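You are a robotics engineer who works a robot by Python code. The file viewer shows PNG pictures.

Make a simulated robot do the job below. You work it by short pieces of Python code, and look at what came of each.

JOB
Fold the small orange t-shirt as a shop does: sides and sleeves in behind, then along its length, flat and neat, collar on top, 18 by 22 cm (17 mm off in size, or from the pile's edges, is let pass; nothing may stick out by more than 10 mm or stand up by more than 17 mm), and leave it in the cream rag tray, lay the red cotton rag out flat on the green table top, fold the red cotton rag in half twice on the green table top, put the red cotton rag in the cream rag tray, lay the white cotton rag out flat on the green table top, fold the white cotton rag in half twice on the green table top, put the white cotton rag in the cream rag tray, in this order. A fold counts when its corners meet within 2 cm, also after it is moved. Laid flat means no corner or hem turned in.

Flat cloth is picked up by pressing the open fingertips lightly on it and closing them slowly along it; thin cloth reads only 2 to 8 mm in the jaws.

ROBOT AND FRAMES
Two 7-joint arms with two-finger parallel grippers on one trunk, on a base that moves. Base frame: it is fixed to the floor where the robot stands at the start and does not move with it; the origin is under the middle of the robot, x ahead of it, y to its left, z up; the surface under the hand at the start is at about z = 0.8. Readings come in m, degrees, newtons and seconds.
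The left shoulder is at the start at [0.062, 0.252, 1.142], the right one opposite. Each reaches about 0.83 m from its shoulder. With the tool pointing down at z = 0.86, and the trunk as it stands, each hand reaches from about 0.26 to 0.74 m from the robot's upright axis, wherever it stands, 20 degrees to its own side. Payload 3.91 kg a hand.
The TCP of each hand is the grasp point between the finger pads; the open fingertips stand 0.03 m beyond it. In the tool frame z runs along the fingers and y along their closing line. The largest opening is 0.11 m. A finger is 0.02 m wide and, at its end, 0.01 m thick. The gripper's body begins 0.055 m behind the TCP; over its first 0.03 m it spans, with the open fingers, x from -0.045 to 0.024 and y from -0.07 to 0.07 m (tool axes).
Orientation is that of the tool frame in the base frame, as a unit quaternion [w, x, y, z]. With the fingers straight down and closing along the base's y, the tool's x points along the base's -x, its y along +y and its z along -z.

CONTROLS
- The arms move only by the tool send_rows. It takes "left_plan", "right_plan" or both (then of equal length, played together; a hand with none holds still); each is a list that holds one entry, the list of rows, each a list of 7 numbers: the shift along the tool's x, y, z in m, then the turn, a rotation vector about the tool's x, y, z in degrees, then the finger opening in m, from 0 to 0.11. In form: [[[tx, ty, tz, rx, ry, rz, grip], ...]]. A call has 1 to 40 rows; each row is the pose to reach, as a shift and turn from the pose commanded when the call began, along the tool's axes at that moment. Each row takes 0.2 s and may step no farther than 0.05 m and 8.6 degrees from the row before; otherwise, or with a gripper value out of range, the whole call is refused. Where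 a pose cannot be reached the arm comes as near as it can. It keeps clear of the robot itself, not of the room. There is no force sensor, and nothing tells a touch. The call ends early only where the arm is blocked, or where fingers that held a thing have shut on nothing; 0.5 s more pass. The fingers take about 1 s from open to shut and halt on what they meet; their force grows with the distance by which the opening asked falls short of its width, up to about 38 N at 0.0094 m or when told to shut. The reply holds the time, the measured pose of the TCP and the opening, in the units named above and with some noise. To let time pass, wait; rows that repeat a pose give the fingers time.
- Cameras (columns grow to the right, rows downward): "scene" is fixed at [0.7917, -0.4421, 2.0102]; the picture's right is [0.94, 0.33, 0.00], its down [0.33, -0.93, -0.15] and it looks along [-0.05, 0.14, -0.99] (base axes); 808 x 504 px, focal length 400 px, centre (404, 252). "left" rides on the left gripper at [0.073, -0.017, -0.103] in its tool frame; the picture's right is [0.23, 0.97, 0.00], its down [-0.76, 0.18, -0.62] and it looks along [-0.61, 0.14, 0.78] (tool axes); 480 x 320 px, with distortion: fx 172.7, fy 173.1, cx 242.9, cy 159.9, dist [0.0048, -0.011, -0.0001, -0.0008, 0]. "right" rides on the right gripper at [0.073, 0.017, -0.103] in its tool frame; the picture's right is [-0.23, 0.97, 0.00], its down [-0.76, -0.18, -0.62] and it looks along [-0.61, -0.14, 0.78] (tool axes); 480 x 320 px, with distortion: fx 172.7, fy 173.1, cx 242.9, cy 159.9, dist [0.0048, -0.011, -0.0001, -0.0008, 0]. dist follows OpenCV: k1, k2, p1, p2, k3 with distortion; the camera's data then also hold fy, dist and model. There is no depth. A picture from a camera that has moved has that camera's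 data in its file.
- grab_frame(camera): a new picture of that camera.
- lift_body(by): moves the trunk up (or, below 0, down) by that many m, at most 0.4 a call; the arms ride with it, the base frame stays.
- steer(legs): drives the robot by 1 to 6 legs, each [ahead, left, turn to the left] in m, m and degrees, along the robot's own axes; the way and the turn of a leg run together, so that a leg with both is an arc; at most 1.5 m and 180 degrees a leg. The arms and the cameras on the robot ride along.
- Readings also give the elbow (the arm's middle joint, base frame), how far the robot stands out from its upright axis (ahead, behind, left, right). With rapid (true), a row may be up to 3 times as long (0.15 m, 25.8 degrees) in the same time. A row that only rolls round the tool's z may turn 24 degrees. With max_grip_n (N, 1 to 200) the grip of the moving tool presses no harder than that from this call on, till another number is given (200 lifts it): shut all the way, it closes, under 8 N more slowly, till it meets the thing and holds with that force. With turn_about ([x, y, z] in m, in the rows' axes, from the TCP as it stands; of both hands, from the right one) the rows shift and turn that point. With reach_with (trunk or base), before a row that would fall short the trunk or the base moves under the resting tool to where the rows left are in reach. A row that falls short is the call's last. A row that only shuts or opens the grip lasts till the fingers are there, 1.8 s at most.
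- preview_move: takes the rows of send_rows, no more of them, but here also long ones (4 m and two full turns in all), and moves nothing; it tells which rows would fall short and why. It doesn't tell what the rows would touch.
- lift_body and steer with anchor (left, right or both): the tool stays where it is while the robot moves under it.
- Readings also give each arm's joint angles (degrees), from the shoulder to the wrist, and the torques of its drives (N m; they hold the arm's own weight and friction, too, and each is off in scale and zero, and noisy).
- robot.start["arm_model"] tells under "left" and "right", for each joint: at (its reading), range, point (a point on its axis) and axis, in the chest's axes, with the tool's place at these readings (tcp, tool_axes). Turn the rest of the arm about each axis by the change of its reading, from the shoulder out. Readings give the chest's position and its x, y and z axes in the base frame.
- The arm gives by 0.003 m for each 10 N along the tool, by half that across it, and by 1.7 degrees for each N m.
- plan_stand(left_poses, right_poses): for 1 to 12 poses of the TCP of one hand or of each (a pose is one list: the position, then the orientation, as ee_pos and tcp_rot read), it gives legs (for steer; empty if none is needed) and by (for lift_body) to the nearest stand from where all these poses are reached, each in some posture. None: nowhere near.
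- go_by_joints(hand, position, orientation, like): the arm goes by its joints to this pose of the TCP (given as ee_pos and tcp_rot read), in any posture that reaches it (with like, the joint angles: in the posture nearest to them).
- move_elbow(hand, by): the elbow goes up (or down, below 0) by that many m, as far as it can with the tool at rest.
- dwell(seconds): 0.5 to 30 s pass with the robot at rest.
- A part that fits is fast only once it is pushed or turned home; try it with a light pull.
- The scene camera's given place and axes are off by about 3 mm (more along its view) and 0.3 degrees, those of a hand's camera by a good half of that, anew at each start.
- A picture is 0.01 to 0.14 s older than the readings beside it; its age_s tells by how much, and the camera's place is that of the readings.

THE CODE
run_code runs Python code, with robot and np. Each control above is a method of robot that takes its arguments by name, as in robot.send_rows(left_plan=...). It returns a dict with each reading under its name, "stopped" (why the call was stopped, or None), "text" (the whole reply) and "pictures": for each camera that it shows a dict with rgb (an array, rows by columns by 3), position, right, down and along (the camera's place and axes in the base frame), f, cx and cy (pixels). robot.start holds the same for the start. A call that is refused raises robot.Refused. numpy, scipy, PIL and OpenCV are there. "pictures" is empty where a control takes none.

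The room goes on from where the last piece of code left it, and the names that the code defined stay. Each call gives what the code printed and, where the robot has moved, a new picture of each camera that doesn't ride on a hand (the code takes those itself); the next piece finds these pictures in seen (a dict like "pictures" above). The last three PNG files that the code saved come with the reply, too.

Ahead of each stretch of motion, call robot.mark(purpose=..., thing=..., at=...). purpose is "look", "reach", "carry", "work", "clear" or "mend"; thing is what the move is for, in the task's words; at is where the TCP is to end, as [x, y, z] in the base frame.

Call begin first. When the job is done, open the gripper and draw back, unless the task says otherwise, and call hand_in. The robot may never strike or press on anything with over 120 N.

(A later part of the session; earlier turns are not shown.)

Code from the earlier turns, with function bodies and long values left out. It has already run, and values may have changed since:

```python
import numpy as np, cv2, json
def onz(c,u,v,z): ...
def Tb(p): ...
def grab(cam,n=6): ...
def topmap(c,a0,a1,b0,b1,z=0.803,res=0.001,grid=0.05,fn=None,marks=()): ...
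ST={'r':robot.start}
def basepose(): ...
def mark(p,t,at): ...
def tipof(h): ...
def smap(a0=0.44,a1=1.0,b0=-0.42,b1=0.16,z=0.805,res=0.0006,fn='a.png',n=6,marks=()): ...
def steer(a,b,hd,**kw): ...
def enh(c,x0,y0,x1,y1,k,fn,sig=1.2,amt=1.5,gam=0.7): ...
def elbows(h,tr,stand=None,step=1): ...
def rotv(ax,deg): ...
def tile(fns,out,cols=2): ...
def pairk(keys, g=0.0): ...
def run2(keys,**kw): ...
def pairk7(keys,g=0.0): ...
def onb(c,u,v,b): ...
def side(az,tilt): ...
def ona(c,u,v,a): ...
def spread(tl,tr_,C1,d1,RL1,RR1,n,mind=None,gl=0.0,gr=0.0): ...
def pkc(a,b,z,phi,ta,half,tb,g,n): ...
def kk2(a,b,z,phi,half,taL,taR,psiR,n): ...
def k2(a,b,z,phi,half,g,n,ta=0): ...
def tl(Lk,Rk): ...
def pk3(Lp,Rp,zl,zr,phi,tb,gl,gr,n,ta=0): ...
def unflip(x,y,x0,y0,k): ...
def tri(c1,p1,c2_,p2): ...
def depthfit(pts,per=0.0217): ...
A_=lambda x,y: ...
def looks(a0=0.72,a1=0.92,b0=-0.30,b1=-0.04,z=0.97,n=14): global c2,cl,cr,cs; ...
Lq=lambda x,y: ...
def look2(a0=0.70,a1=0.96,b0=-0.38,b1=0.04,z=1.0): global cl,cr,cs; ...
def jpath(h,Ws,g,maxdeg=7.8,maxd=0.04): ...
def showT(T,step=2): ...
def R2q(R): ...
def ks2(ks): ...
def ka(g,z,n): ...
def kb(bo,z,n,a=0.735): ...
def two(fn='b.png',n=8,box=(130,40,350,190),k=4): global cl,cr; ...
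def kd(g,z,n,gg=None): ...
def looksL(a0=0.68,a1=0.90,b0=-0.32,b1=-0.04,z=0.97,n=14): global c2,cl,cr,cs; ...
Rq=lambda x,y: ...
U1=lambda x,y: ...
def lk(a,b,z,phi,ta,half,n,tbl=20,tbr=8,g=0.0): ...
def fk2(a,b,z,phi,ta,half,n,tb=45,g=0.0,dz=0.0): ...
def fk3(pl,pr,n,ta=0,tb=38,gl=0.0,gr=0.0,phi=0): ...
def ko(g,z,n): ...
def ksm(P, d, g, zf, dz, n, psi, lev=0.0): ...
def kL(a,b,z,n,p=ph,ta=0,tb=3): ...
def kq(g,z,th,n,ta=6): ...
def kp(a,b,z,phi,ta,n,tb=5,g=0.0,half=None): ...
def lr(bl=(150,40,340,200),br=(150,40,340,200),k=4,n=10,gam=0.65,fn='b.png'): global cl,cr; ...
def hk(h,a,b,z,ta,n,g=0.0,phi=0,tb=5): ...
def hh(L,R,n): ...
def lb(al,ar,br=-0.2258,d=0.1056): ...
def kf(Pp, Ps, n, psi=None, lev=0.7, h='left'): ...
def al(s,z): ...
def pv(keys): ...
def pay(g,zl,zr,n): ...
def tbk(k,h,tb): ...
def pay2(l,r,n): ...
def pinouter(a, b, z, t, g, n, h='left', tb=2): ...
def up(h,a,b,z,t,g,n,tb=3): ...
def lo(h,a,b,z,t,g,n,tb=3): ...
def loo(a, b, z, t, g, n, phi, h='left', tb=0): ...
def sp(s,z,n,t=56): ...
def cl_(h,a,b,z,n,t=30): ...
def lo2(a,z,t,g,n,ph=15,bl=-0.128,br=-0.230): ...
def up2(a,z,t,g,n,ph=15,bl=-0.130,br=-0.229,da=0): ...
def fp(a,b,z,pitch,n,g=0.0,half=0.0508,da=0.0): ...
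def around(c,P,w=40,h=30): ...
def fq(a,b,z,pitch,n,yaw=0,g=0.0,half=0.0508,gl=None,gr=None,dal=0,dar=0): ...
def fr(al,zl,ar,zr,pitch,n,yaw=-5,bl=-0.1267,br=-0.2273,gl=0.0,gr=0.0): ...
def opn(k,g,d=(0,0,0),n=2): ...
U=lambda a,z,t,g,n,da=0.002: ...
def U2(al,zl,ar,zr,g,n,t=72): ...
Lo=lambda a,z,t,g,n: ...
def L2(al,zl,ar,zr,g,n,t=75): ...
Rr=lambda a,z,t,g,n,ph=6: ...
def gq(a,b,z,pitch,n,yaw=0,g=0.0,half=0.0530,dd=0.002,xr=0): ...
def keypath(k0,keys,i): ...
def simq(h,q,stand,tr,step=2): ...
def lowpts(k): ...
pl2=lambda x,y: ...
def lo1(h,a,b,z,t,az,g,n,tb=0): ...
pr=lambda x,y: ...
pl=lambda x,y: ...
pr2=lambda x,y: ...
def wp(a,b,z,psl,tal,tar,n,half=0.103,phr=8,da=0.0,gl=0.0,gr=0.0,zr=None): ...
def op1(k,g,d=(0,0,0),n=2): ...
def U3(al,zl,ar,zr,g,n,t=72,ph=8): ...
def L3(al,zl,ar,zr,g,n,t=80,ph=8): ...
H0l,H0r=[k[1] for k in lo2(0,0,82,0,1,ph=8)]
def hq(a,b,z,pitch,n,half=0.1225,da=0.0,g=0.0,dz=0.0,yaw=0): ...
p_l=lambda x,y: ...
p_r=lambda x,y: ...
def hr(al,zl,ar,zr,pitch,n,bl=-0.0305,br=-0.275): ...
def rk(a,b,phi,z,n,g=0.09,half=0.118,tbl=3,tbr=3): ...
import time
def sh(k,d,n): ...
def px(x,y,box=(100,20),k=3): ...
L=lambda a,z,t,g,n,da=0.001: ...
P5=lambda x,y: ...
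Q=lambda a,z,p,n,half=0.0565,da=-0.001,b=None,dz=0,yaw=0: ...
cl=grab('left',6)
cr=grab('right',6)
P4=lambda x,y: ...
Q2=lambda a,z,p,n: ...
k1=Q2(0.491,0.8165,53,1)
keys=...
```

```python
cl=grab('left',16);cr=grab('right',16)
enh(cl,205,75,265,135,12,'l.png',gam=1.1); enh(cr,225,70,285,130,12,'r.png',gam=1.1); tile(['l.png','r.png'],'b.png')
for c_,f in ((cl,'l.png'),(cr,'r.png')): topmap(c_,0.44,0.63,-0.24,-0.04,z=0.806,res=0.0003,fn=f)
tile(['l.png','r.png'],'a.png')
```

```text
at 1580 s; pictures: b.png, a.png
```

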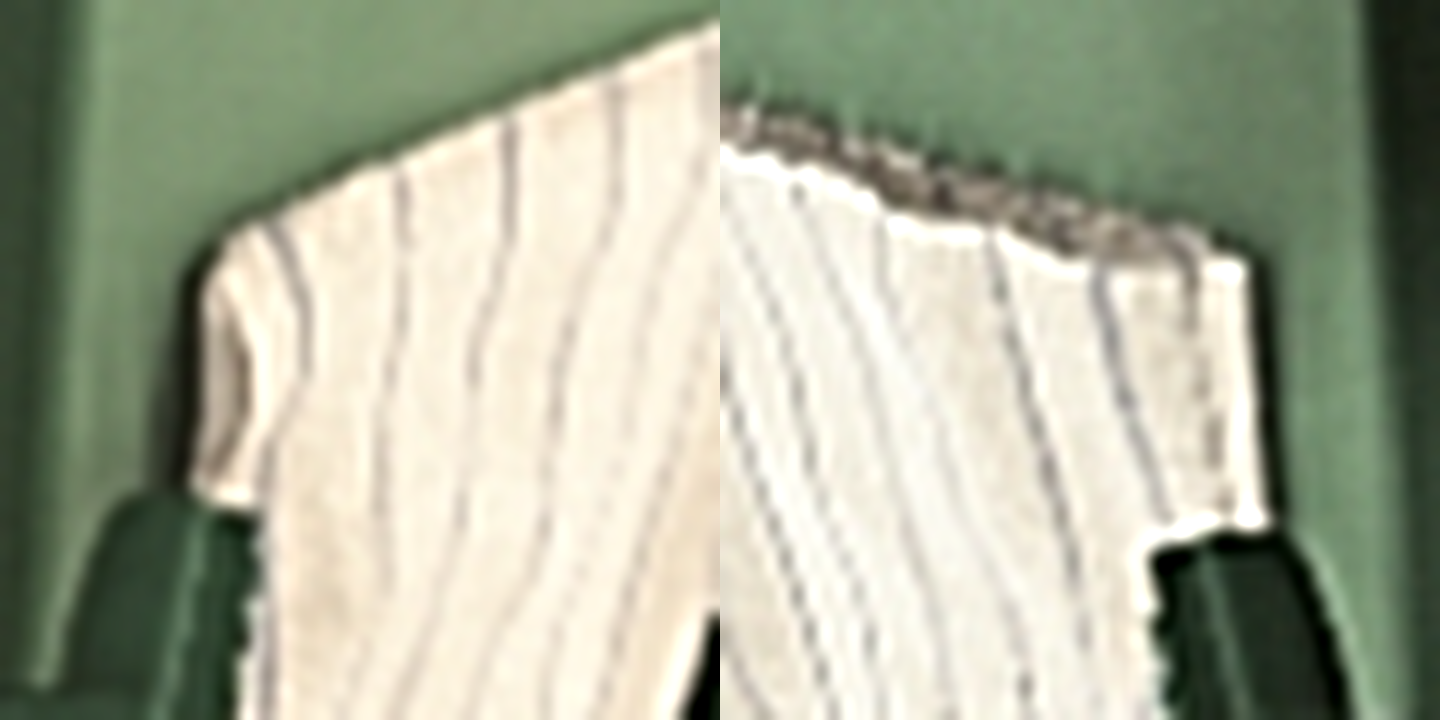

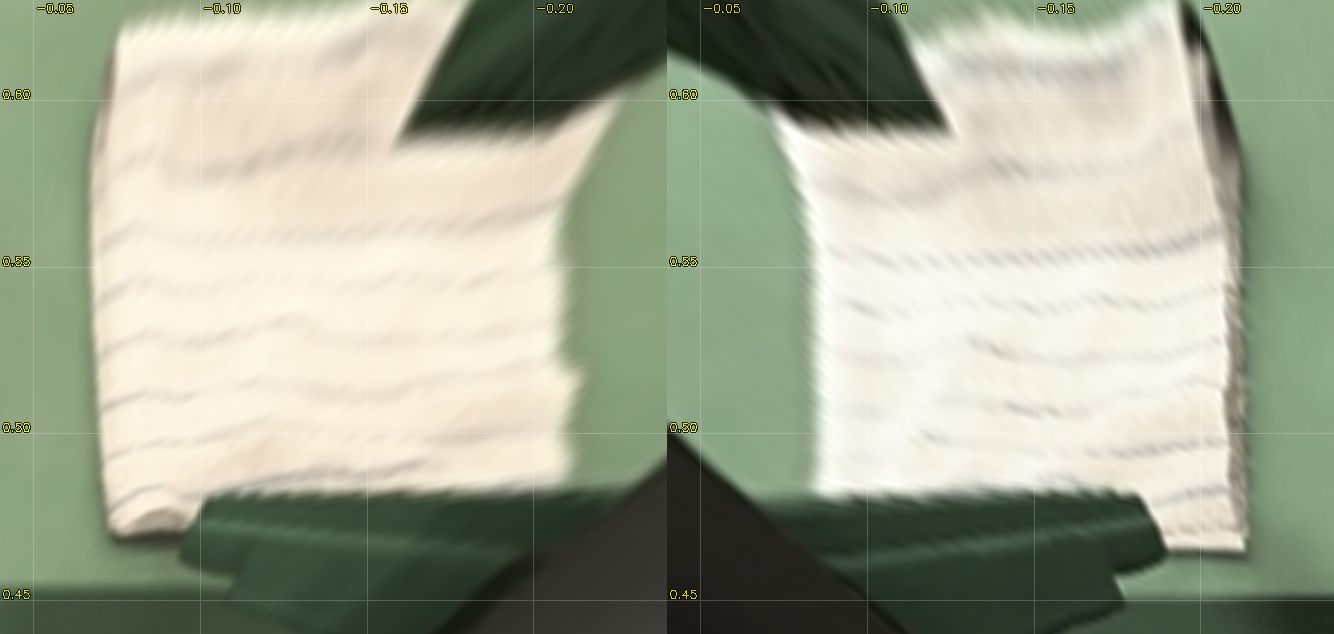

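```python
BL,BR=-0.089,-0.195
kc=keys[-1]
keys=[U3(0.462,0.842,0.462,0.842,0.05,3,t=62),U3(0.46,0.82,0.46,0.82,0.068,3),U3(0.499,0.818,0.500,0.818,0.068,4),U3(0.499,0.804,0.500,0.803,0.068,3),U3(0.499,0.804,0.500,0.803,0.068,1,t=72.3)]
drag=[U3(0.481,0.804,0.482,0.803,0.068,4)]
for i,h in enumerate(('left','right')):
    print(h)
    for o in elbows(h,keypath(kc,keys+drag,i),step=2): print(o)
print(pv(keys+drag))
```

```text
left
([0.4, 0.23, 0.97], 0, [85, 21, -107, 135, -5, -106, 11])
([0.39, 0.22, 0.96], 0, [83, 19, -113, 131, -14, -108, 12])
([0.39, 0.21, 0.94], 0, [81, 17, -120, 126, -25, -108, 16])
([0.38, 0.21, 0.94], 0, [81, 17, -121, 122, -28, -106, 18])
([0.39, 0.21, 0.95], 0, [82, 18, -120, 120, -27, -103, 19])
([0.39, 0.21, 0.95], 0, [83, 18, -120, 118, -26, -101, 20])
([0.39, 0.21, 0.95], 0, [82, 18, -120, 117, -27, -100, 20])
([0.39, 0.21, 0.94], 0, [82, 18, -121, 117, -27, -101, 20])
([0.38, 0.21, 0.94], 0, [81, 17, -121, 118, -28, -103, 20])
([0.38, 0.21, 0.94], 0, [81, 17, -122, 118, -28, -103, 20])
right
([0.36, -0.52, 0.95], 0, [79, 32, -103, 140, -12, -102, 5])
([0.36, -0.52, 0.94], 0, [77, 31, -109, 137, -23, -103, 6])
([0.35, -0.51, 0.93], 0, [74, 30, -115, 131, -34, -101, 10])
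([0.35, -0.51, 0.93], 0, [74, 30, -116, 126, -38, -100, 13])
([0.35, -0.51, 0.94], 0, [76, 30, -115, 124, -36, -97, 14])
([0.35, -0.51, 0.94], 0, [76, 30, -114, 123, -35, -95, 15])
([0.35, -0.51, 0.93], 0, [75, 30, -115, 121, -36, -94, 16])
([0.35, -0.51, 0.93], 0, [75, 30, -115, 121, -37, -95, 16])
([0.35, -0.51, 0.93], 0, [74, 29, -116, 122, -37, -96, 15])
([0.35, -0.51, 0.93], 0, [74, 29, -116, 122, -38, -97, 15])
every row is in reach
at 1580 s; pictures: scene
```

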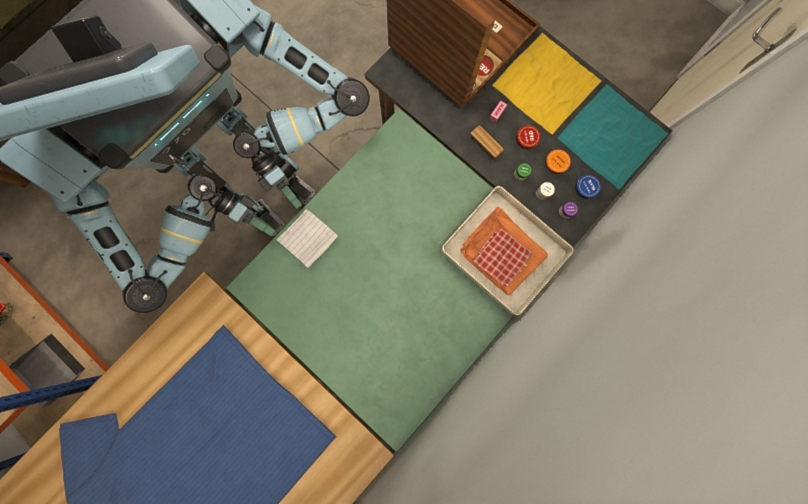

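```python
BL,BR=-0.087,-0.197
keys=[U3(0.462,0.842,0.462,0.842,0.05,3,t=62),U3(0.46,0.82,0.46,0.82,0.068,3),U3(0.499,0.818,0.500,0.818,0.068,4),U3(0.499,0.804,0.500,0.803,0.068,3),U3(0.499,0.804,0.500,0.803,0.068,1,t=72.3)]
drag=[U3(0.481,0.804,0.482,0.803,0.068,4)]
mark('work','white cotton rag',(0.445,-0.14,0.78))
ok=run2(keys+drag)
lr((170,40,370,200),(130,40,330,200),k=4,gam=0.8)
c=smap(0.42,0.66,-0.26,-0.01,z=0.806,res=0.0004)
```

```text
left t 1584.6 tip [ 0.4711 -0.0865  0.7719] err mm [ 0.4 -0.9 -0.1] deg [-0.1 -0.7 -0.1] open 0.0689 q [  75   21 -116  118  -34 -100   15] tq [8.7, 0.68, 3.0, 4.92]
right t 1584.6 tip [ 0.4725 -0.1987  0.7709] err mm [ 0.8 -0.1 -0. ] deg [-0.1 -0.6 -0.2] open 0.0679 q [  71   30 -113  121  -40  -95   14] tq [6.34, 0.09, 3.27, 3.16]
cams [0.3499 0.0035 0.7969] [ 0.352  -0.2881  0.7946]
at 1585 s; pictures: scene, b.png, a.png
```

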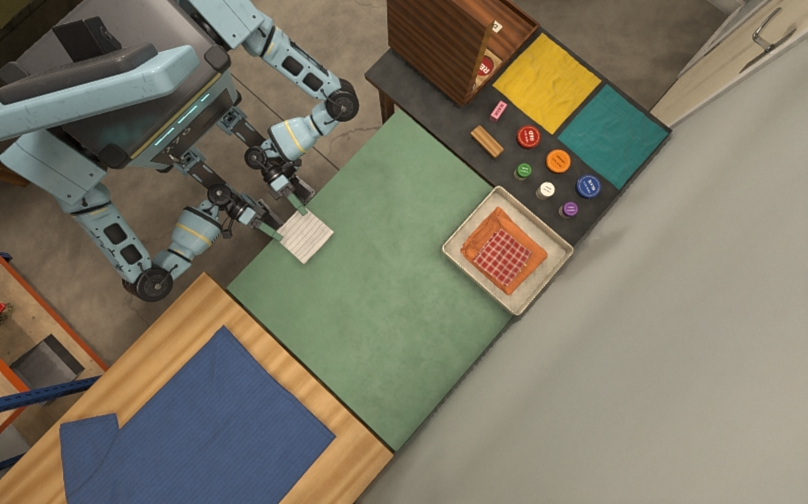

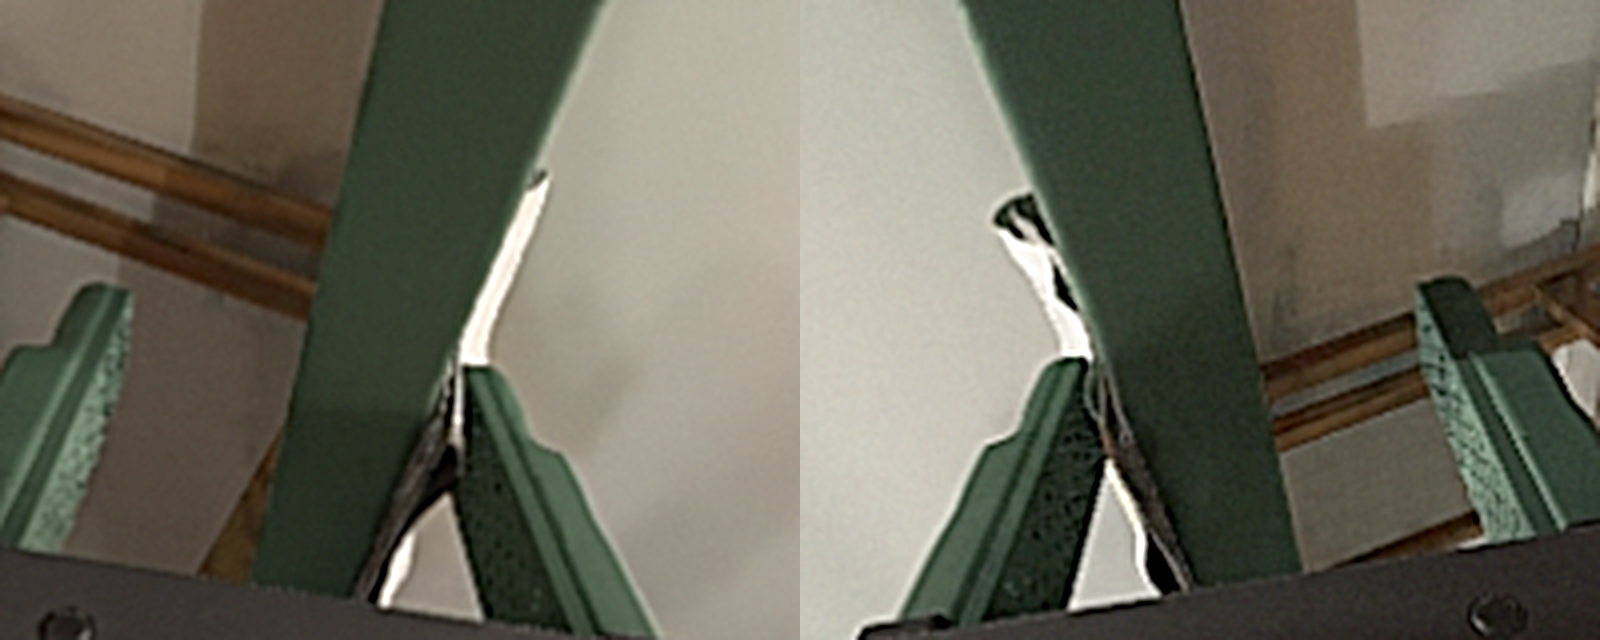

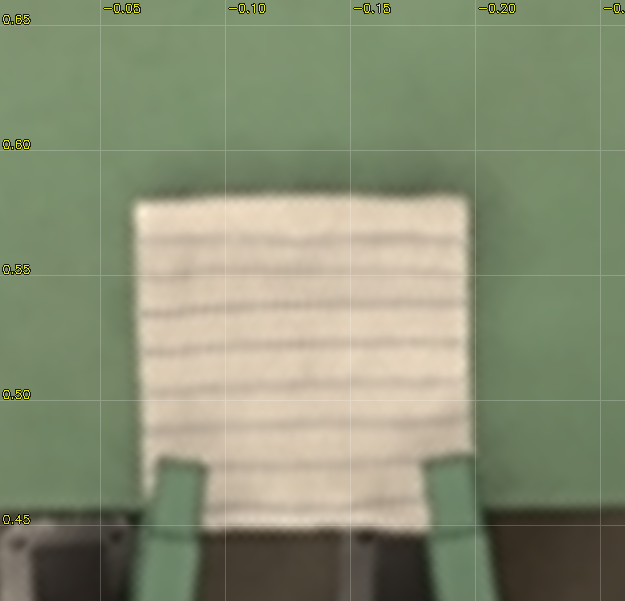

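```python
keys=[U3(0.464,0.804,0.4655,0.803,0.068,4),U3(0.464,0.818,0.4655,0.818,0.068,2)]
ok=run2(keys)
lr((170,40,370,200),(130,40,330,200),k=4,gam=0.7)
c=smap(0.40,0.62,-0.26,-0.01,z=0.806,res=0.0004)
```

```text
left t 1586.1 tip [ 0.4534 -0.0856  0.7839] err mm [-0.2 -0.  -1.9] deg [ 0.2 -0.2 -0.2] open 0.0682 q [  71   22 -114  121  -36 -102   11] tq [10.51, 0.12, 4.41, 5.76]
right t 1586.1 tip [ 0.4561 -0.199   0.7856] err mm [ 0.9 -0.4 -0.2] deg [-0.2 -0.4 -0.2] open 0.0677 q [  70   30 -113  125  -41  -98   11] tq [6.51, 1.07, 3.82, 4.45]
cams [0.3327 0.0044 0.8102] [ 0.336  -0.2883  0.8099]
at 1586 s; pictures: scene, b.png, a.png
```

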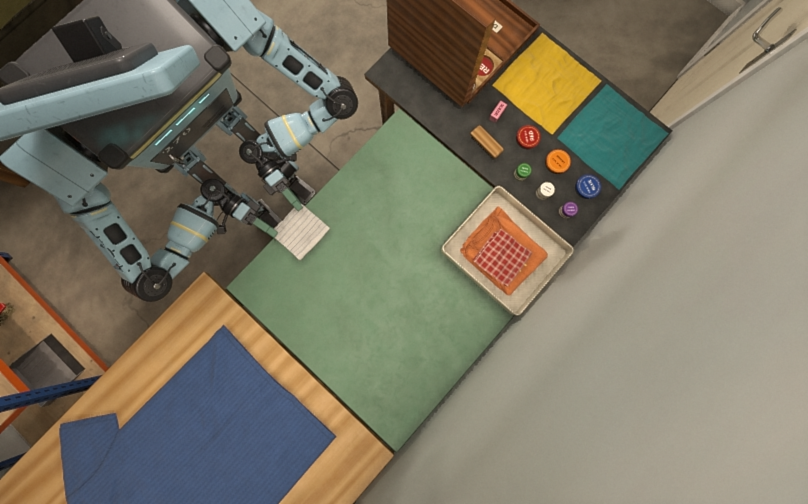

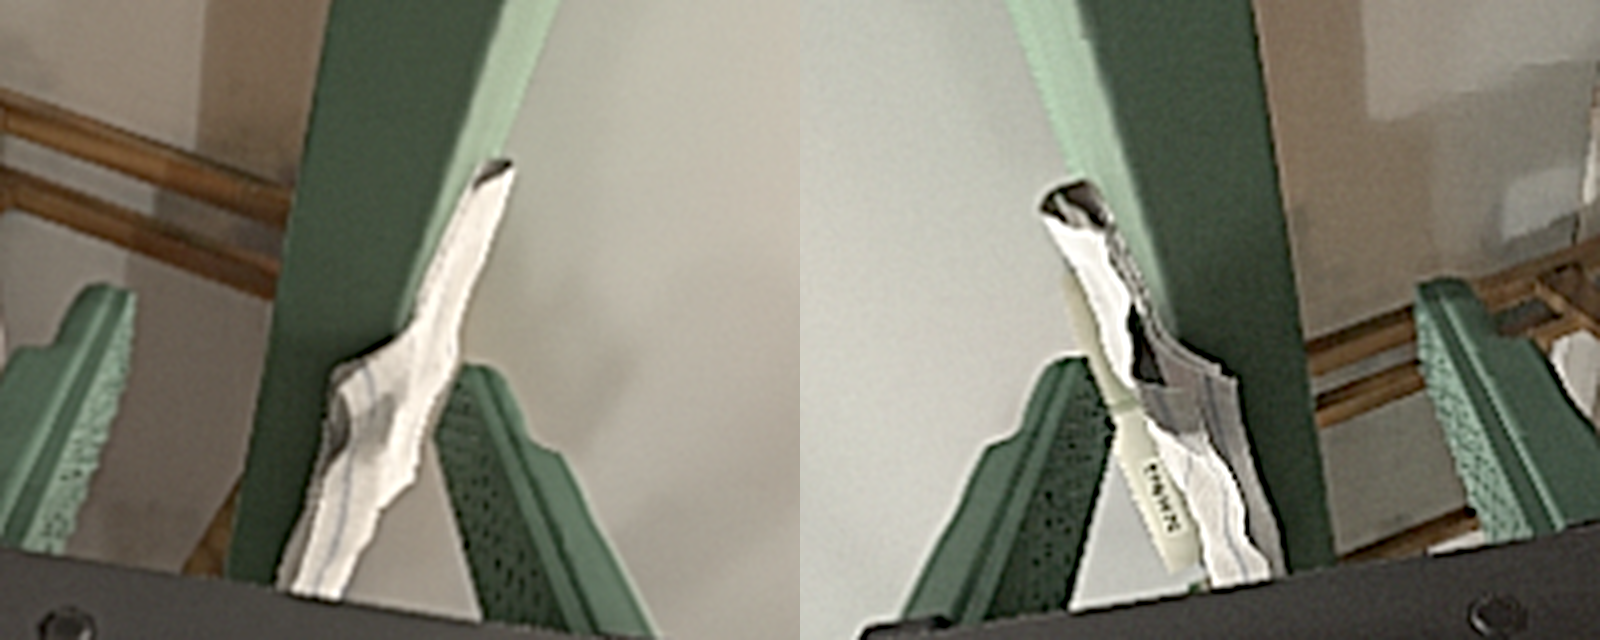

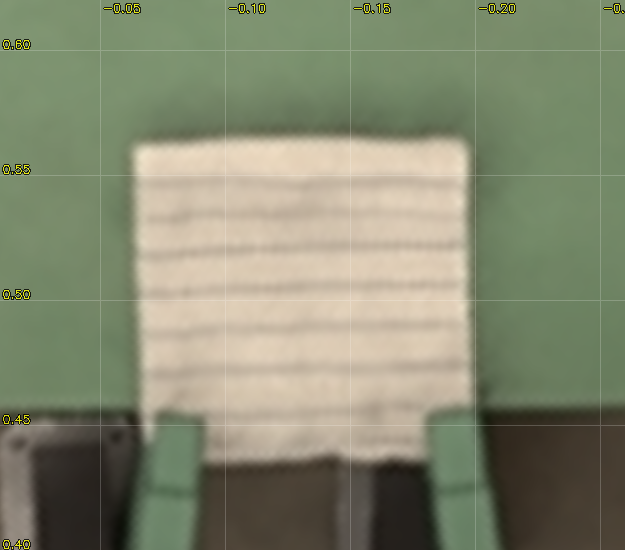

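```python
cl=grab('left',16);cr=grab('right',16)
enh(cl,235,105,295,175,11,'l.png',gam=0.6); enh(cr,195,105,255,175,11,'r.png',gam=0.6); tile(['l.png','r.png'],'b.png')
PR=lambda x,y:((x-800)/4+130,y/4+40); PL=lambda x,y:(x/4+170,y/4+40)
print('R top',onb(cr,*PR(1167,382),-0.203),'R 2nd',onb(cr,*PR(1235,378),-0.208),'R low',onb(cr,*PR(1222,365),-0.210),'edge',onb(cr,*PR(1175,335),-0.210))
print('L',onb(cl,*PL(333,378),-0.073),'edge',onb(cl,*PL(400,335),-0.073))
```

```text
R top [ 0.4554 -0.203   0.8036] R 2nd [ 0.4421 -0.208   0.7917] R low [ 0.4447 -0.21    0.7931] edge [ 0.4602 -0.21    0.7987]
L [ 0.4366 -0.073   0.7956] edge [ 0.4585 -0.073   0.8035]
at 1586 s; pictures: b.png
```

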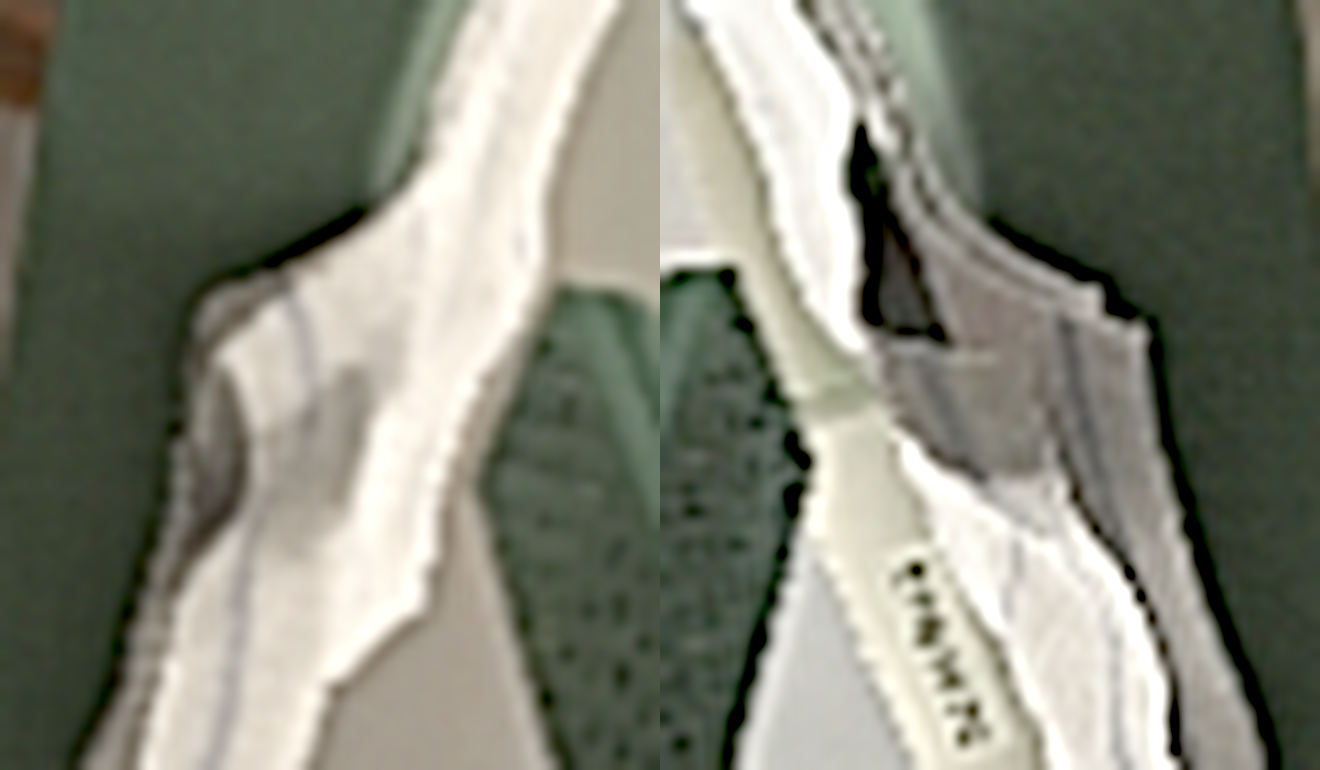

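```python
mark('reach','white cotton rag',(0.425,-0.142,0.82))
keys=[L(0.447,0.764,77,0.062,2,0.002),L(0.4520,0.779,80,0.05,3,0.002),L(0.4535,0.790,82,0.042,3,0.003),L(0.4535,0.801,82,0.034,3,0.003)]
ok=run2(keys)
lr((190,80,290,180),(200,80,300,180),k=8,gam=0.6,n=16)
c=smap(0.40,0.62,-0.26,-0.01,z=0.806,res=0.0004)
```

```text
left t 1588.7 tip [ 0.4562 -0.0872  0.8163] err mm [ 0.4  0.1 -1.6] deg [ 0.  -0.2 -0. ] open 0.0343 q [  65   24 -109  121  -51 -100    5] tq [9.93, -0.58, 4.2, 5.91]
right t 1588.7 tip [ 0.4592 -0.1966  0.8173] err mm [ 0.4  0.1 -0.7] deg [-0.2 -0.3 -0.2] open 0.0336 q [  68   30 -113  124  -52  -99    9] tq [7.03, 0.97, 3.98, 4.1]
cams [0.3325 0.0029 0.819 ] [ 0.3369 -0.2866  0.8183]
at 1589 s; pictures: scene, b.png, a.png
```

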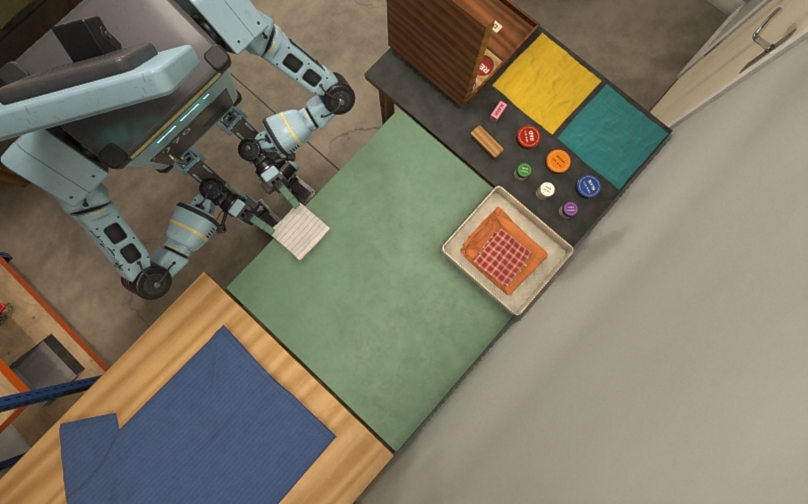

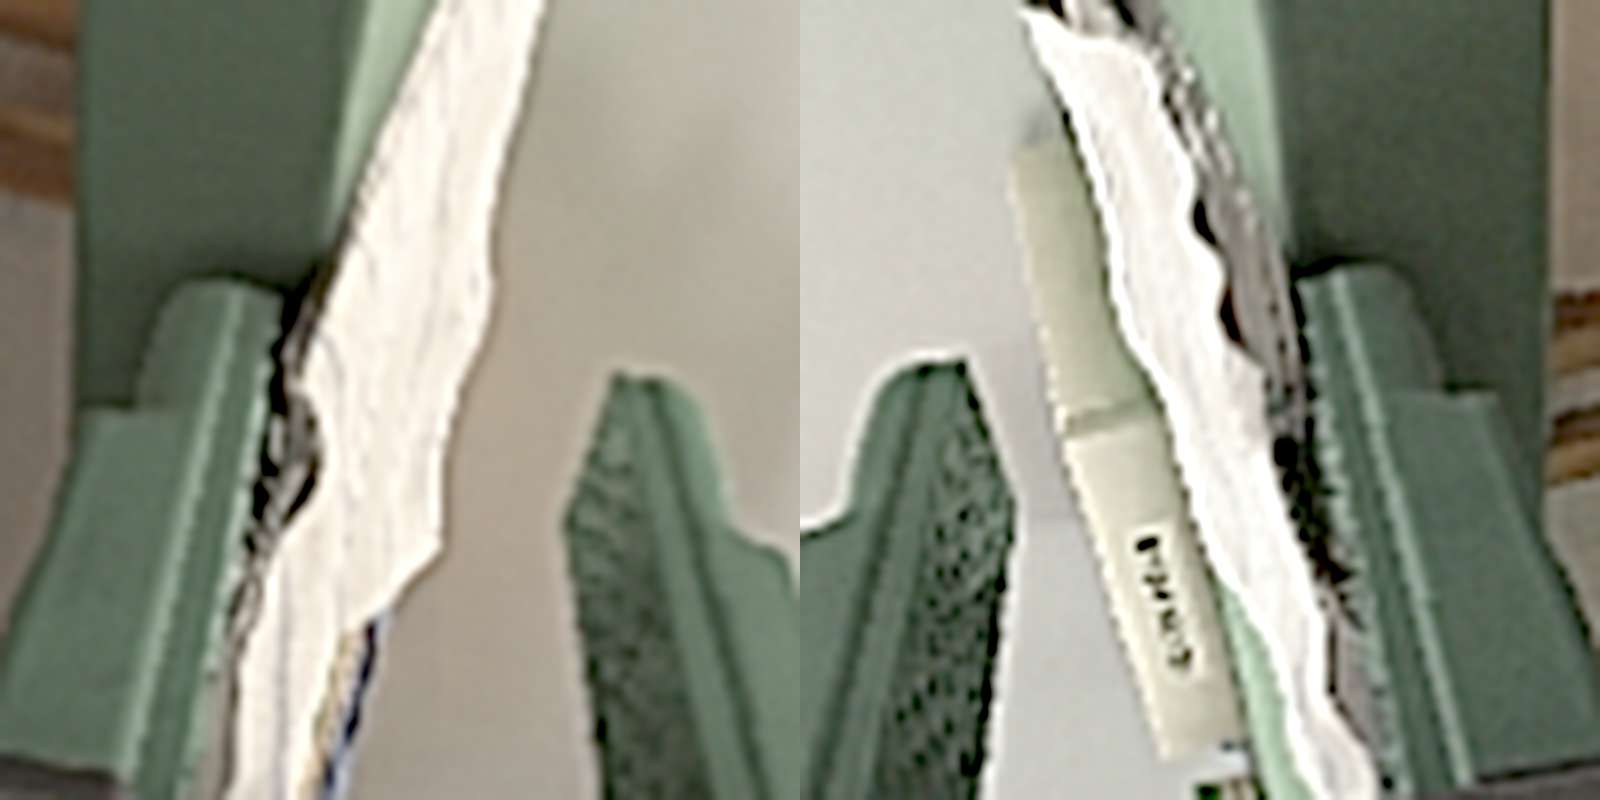

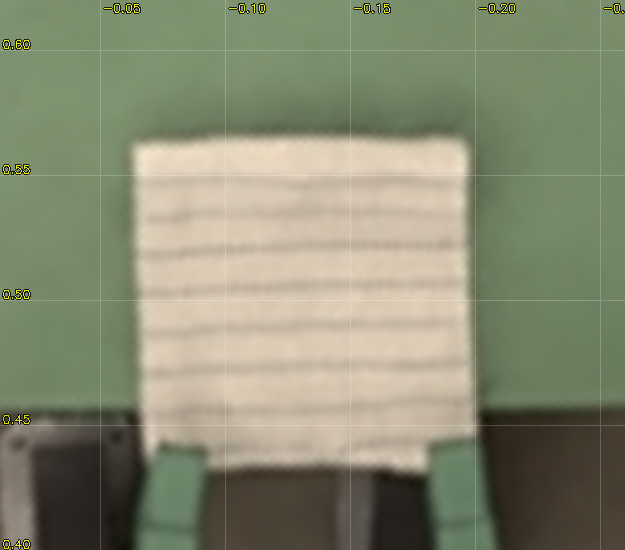

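```python
mark('reach','white cotton rag',(0.425,-0.142,0.807))
keys=[L(0.4545,0.802,82,0.018,3,0.003),L(0.4545,0.802,82.3,0.007,3,0.003),L(0.4545,0.803,82,0.0,3,0.003),L(0.4545,0.803,82.2,0.0,2,0.003)]
ok=run2(keys); k1=keys[-2]
lr((190,80,290,180),(200,80,300,180),k=8,gam=0.6,n=16)
c=smap(0.40,0.62,-0.26,-0.01,z=0.806,res=0.0004)
```

```text
left t 1591.0 tip [ 0.455  -0.0874  0.8041] err mm [ 0.5 -0.4  0.9] deg [-0.2 -0.4  0.1] open 0.0031 q [  64   23 -110  118  -52  -98    7] tq [7.3, 0.51, 2.8, 5.19]
right t 1591.0 tip [ 0.4583 -0.1971  0.8023] err mm [ 0.7  0.  -1. ] deg [-0.2 -0.5 -0.3] open 0.0031 q [  67   30 -113  121  -54  -98   11] tq [6.56, 0.0, 3.5, 4.08]
cams [0.3315 0.0026 0.8059] [ 0.3359 -0.2869  0.8024]
at 1591 s; pictures: scene, b.png, a.png
```

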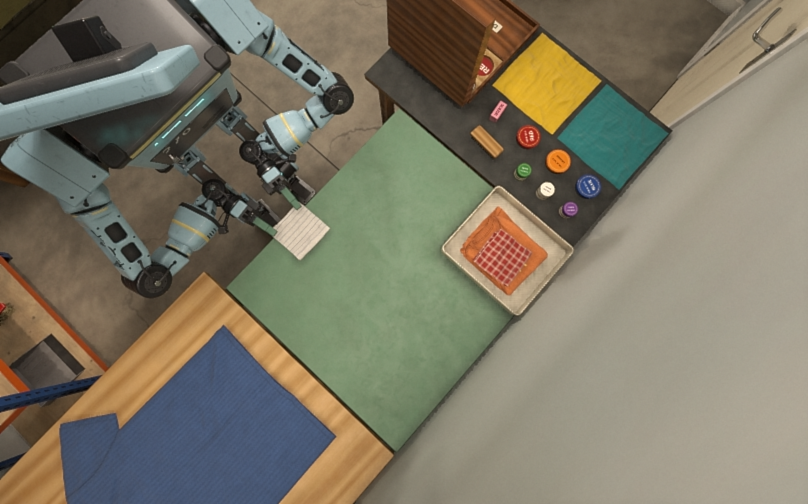

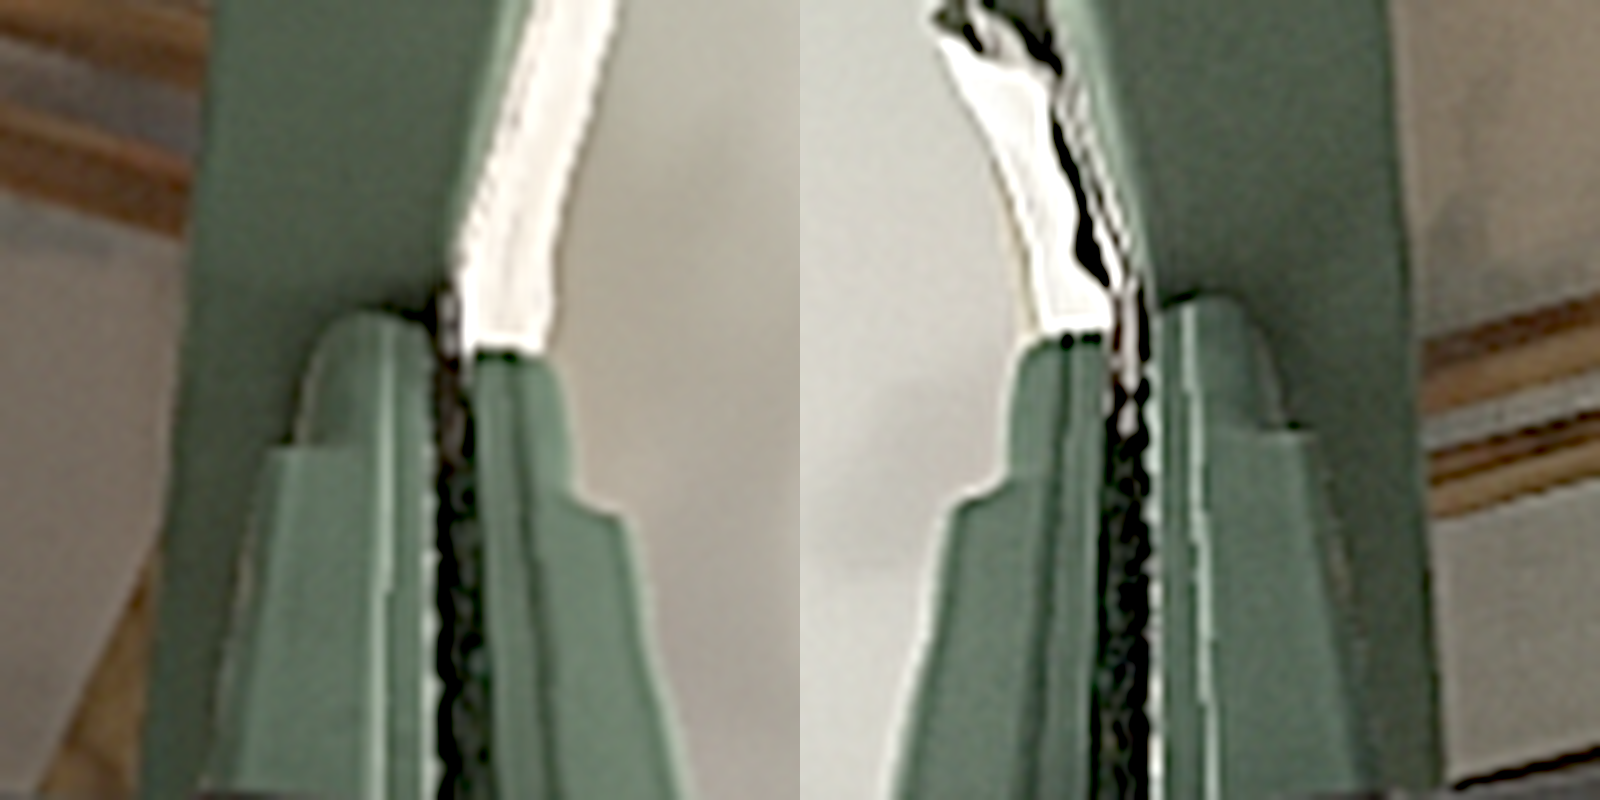

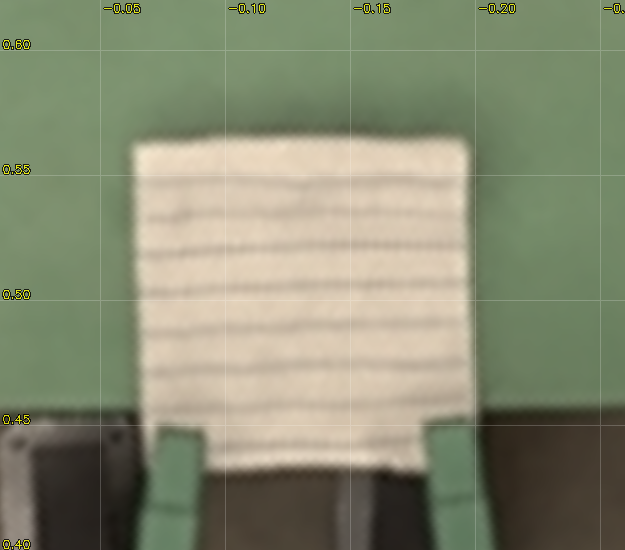

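```python
def wq(a,b,z,pitch,n,yaw=0,g=0.0,half=0.0545,dd=-0.0015):
    Z=rotv(np.array([0,0,1.]),yaw); T=Z@rotv(np.array([0,-1.,0]),pitch-82)
    c=np.array([a,b,z]); e=Z@np.array([0,half,0]); f=T@np.array([np.sin(np.radians(82)),0,-np.cos(np.radians(82))])
    return ((c+e+f*dd,T@H0l,g,n),(c-e-f*dd,T@H0r,g,n))
lift=[wq(0.461,-0.142,0.825,79,3),wq(0.478,-0.142,0.86,68,3),wq(0.52,-0.138,0.915,55,4),wq(0.58,-0.128,0.975,48,4),wq(0.625,-0.119,1.005,45,3)]
print(pv(lift))
ST2=(0.282,-0.04,14.1)
h_=np.radians(14.1); kmid=wq(0.282+0.558*np.cos(h_),-0.04+0.558*np.sin(h_),1.005,45,1,yaw=13.8)
over=[wq(0.92,0.155,1.0,50,5,yaw=10),wq(0.99,0.20,0.99,56,5,yaw=5),wq(1.034,0.212,0.976,60,3,yaw=2)]
put=[wq(1.05,0.212,0.956,60,2),wq(1.044,0.212,0.938,59,2),wq(1.016,0.212,0.92,56,2),wq(0.986,0.212,0.895,53,3),wq(0.963,0.212,0.868,49,3),wq(0.946,0.212,0.846,42,3)]
for i,h in enumerate(('left','right')):
    q=np.array(ST['r'][h+'_joint angles'])
    q,o=simq(h,q,tuple(basepose()),keypath(k1,lift,i),step=6); print(h,o[-1])
    q,o=simq(h,q,ST2,keypath(kmid,over+put,i),step=3)
    for x in o: print('  ',x)
print(lowpts(put[-1]),lowpts(put[-2]))
```

```text
every row is in reach
left ([0.42, 0.23, 1.01], 0, [90, 21, -57, 118, 33, -101, -25])
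   ([0.54, 0.39, 1.02], 0, [90, 23, -57, 115, 33, -96, -29])
   ([0.53, 0.4, 1.02], 0, [90, 25, -56, 104, 33, -83, -38])
   ([0.53, 0.4, 1.02], 0, [91, 25, -55, 93, 34, -71, -46])
   ([0.54, 0.4, 1.03], 0, [92, 24, -55, 81, 37, -59, -56])
   ([0.55, 0.38, 1.03], 0, [93, 20, -55, 66, 41, -46, -66])
   ([0.56, 0.36, 1.03], 0, [93, 17, -56, 58, 46, -41, -74])
   ([0.54, 0.38, 1.01], 0, [89, 21, -56, 66, 44, -45, -69])
   ([0.52, 0.4, 1.0], 0, [86, 25, -57, 74, 43, -48, -66])
   ([0.51, 0.41, 0.99], 0, [84, 26, -58, 77, 43, -51, -65])
   ([0.51, 0.41, 0.99], 0, [84, 26, -59, 76, 47, -56, -66])
right ([0.43, -0.49, 1.05], 0, [97, 26, -66, 118, 37, -95, -18])
   ([0.72, -0.3, 1.05], 0, [98, 24, -67, 113, 35, -93, -19])
   ([0.73, -0.27, 1.06], 0, [99, 18, -69, 99, 31, -86, -21])
   ([0.73, -0.23, 1.06], 0, [101, 12, -71, 85, 26, -80, -22])
   ([0.72, -0.19, 1.07], 0, [102, 5, -73, 71, 21, -73, -21])
   ([0.71, -0.15, 1.07], 0, [102, -2, -74, 55, 16, -64, -19])
   ([0.7, -0.14, 1.06], 0, [101, -5, -75, 47, 14, -61, -17])
   ([0.7, -0.15, 1.05], 0, [98, -3, -75, 55, 15, -66, -15])
   ([0.7, -0.16, 1.03], 0, [95, -1, -76, 61, 15, -70, -13])
   ([0.69, -0.16, 1.02], 0, [93, -1, -76, 64, 17, -72, -13])
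   ([0.69, -0.16, 1.01], 0, [91, -1, -74, 63, 22, -73, -15])
[[[0.84, 0.303, 0.862], [0.832, 0.235, 0.868]], [[0.841, 0.121, 0.858], [0.834, 0.189, 0.865]]] [[[0.855, 0.303, 0.871], [0.847, 0.235, 0.876]], [[0.858, 0.121, 0.868], [0.85, 0.189, 0.873]]]
at 1591 s; pictures: scene
```

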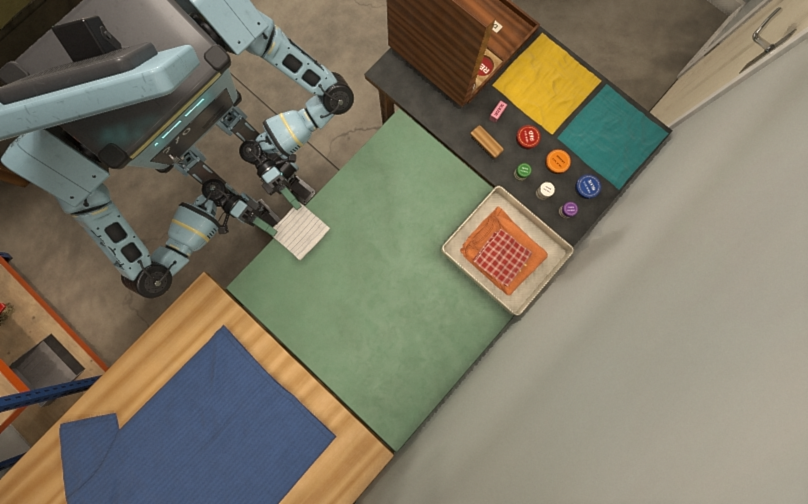

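```python
mark('carry','white cotton rag',(0.604,-0.119,1.026))
ok=run2(lift)
time.sleep(1.0)
lr((130,20,350,180),(130,20,350,180),k=4,gam=0.7,n=8)
print(ST['r']['text'])
```

```text
left t 1594.9 tip [ 0.6233 -0.0658  1.0055] err mm [-0.7 -1.2 -0.7] deg [-0.1 -0.2 -0.3] open 0.0031 q [  89   23  -58  118   33 -100  -25] tq [17.6, 0.34, 6.58, 2.85]
right t 1594.9 tip [ 0.626  -0.1728  1.0046] err mm [-0.2  0.7  0.5] deg [-0.1 -0.4  0.1] open 0.0031 q [ 96  25 -66 118  36 -96 -18] tq [13.19, -0.41, 7.06, 1.16]
cams [0.5266 0.0245 1.0816] [ 0.5289 -0.2632  1.0788]
time: 1594.9
left_ee_pos: [0.5301, -0.293, 1.0267]
left_tcp_rot: [0.349, 0.791, 0.477, 0.157]
left_opening: 0.0031
left_joint angles: [89.2, 22.6, -58.1, 118.5, 32.7, -99.8, -24.7]
left_joint torques: [17.6, 0.34, 6.58, 2.85, -0.69, 0.32, -0.03]
left_elbow: [0.4781, 0.0509, 1.019]
right_ee_pos: [0.487, -0.4001, 1.0255]
right_tcp_rot: [0.262, -0.538, 0.748, -0.288]
right_opening: 0.0031
right_joint angles: [95.8, 24.8, -66.1, 117.8, 35.8, -95.5, -18.2]
right_joint torques: [13.19, -0.41, 7.06, 1.16, -0.63, 0.19, -0.08]
right_elbow: [0.2018, -0.6179, 1.05]
left joints allow a turn about the tool's z of: [210.0, -170.0]
right joints allow a turn about the tool's z of: [200.0, -210.0]
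trunk travel left (down, up): [-0.409, 0.105]
robot x, y, heading: [0.0153, -0.1357, -22.8]
stands out: [0.57, 0.29, 0.43, 0.44]
chest position: [0.0547, -0.1561, 1.1553]
chest axes: [[0.8277, -0.3533, -0.436], [0.3926, 0.9197, 0.0], [0.401, -0.1711, 0.9]]
at 1596 s; pictures: scene, b.png
```

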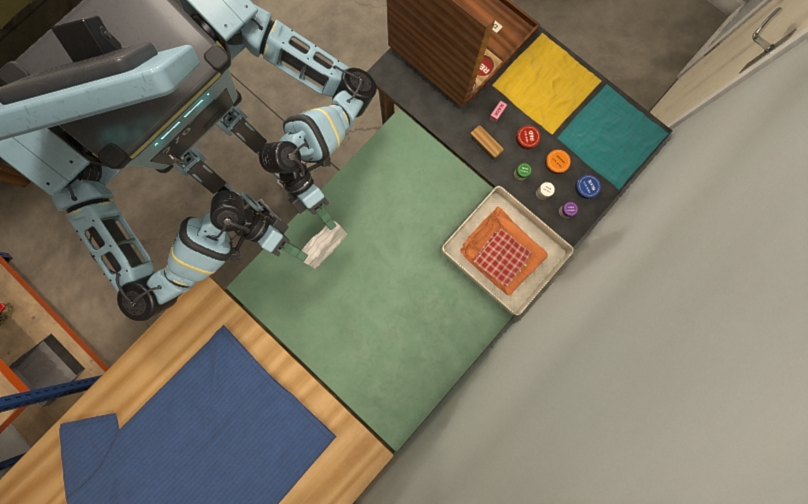

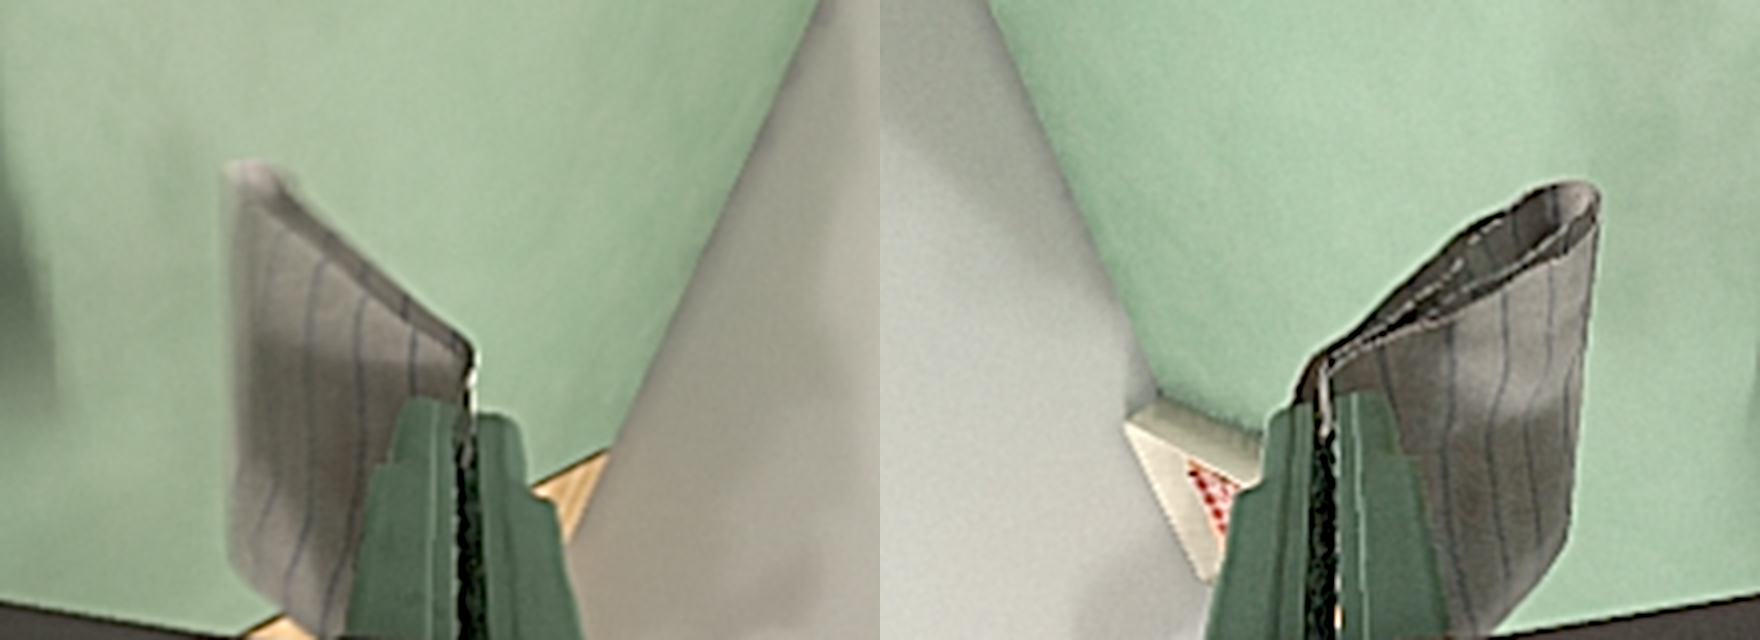

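```python
mark('carry','white cotton rag',(1.01,0.212,0.99))
steer(*ST2)
print([ (tipof(h)).round(4) for h in ('left','right')])
print(pv(over+put))
lr((130,20,350,180),(130,20,350,180),k=4,gam=0.7,n=4)
```

```text
['stands out: [0.57, 0.29, 0.43, 0.44]']
t 1598.1 stopped None base [ 0.284 -0.042 13.7  ] chest [ 0.325 -0.035  1.156]
  left [0.7873 0.1396 1.0264] z [ 0.71  0.03 -0.71] x [-0.12  0.99 -0.08] open 0.0031 q [89.2, 22.6, -58.1, 118.5, 32.7, -99.8, -24.6] elb [0.54 0.38 1.02]
  right [0.8169 0.0275 1.0251] z [ 0.65  0.3  -0.7 ] x [ 0.34 -0.94 -0.08] open 0.0031 q [95.7, 25.0, -66.1, 118.0, 35.7, -95.6, -18.1] elb [ 0.72 -0.32  1.05]
[array([0.8084, 0.1403, 1.0051]), array([0.8364, 0.0365, 1.0042])]
every row is in reach
cams [0.6929 0.2056 1.0817] [ 0.7631 -0.0746  1.079 ]
at 1598 s; pictures: scene, b.png
```

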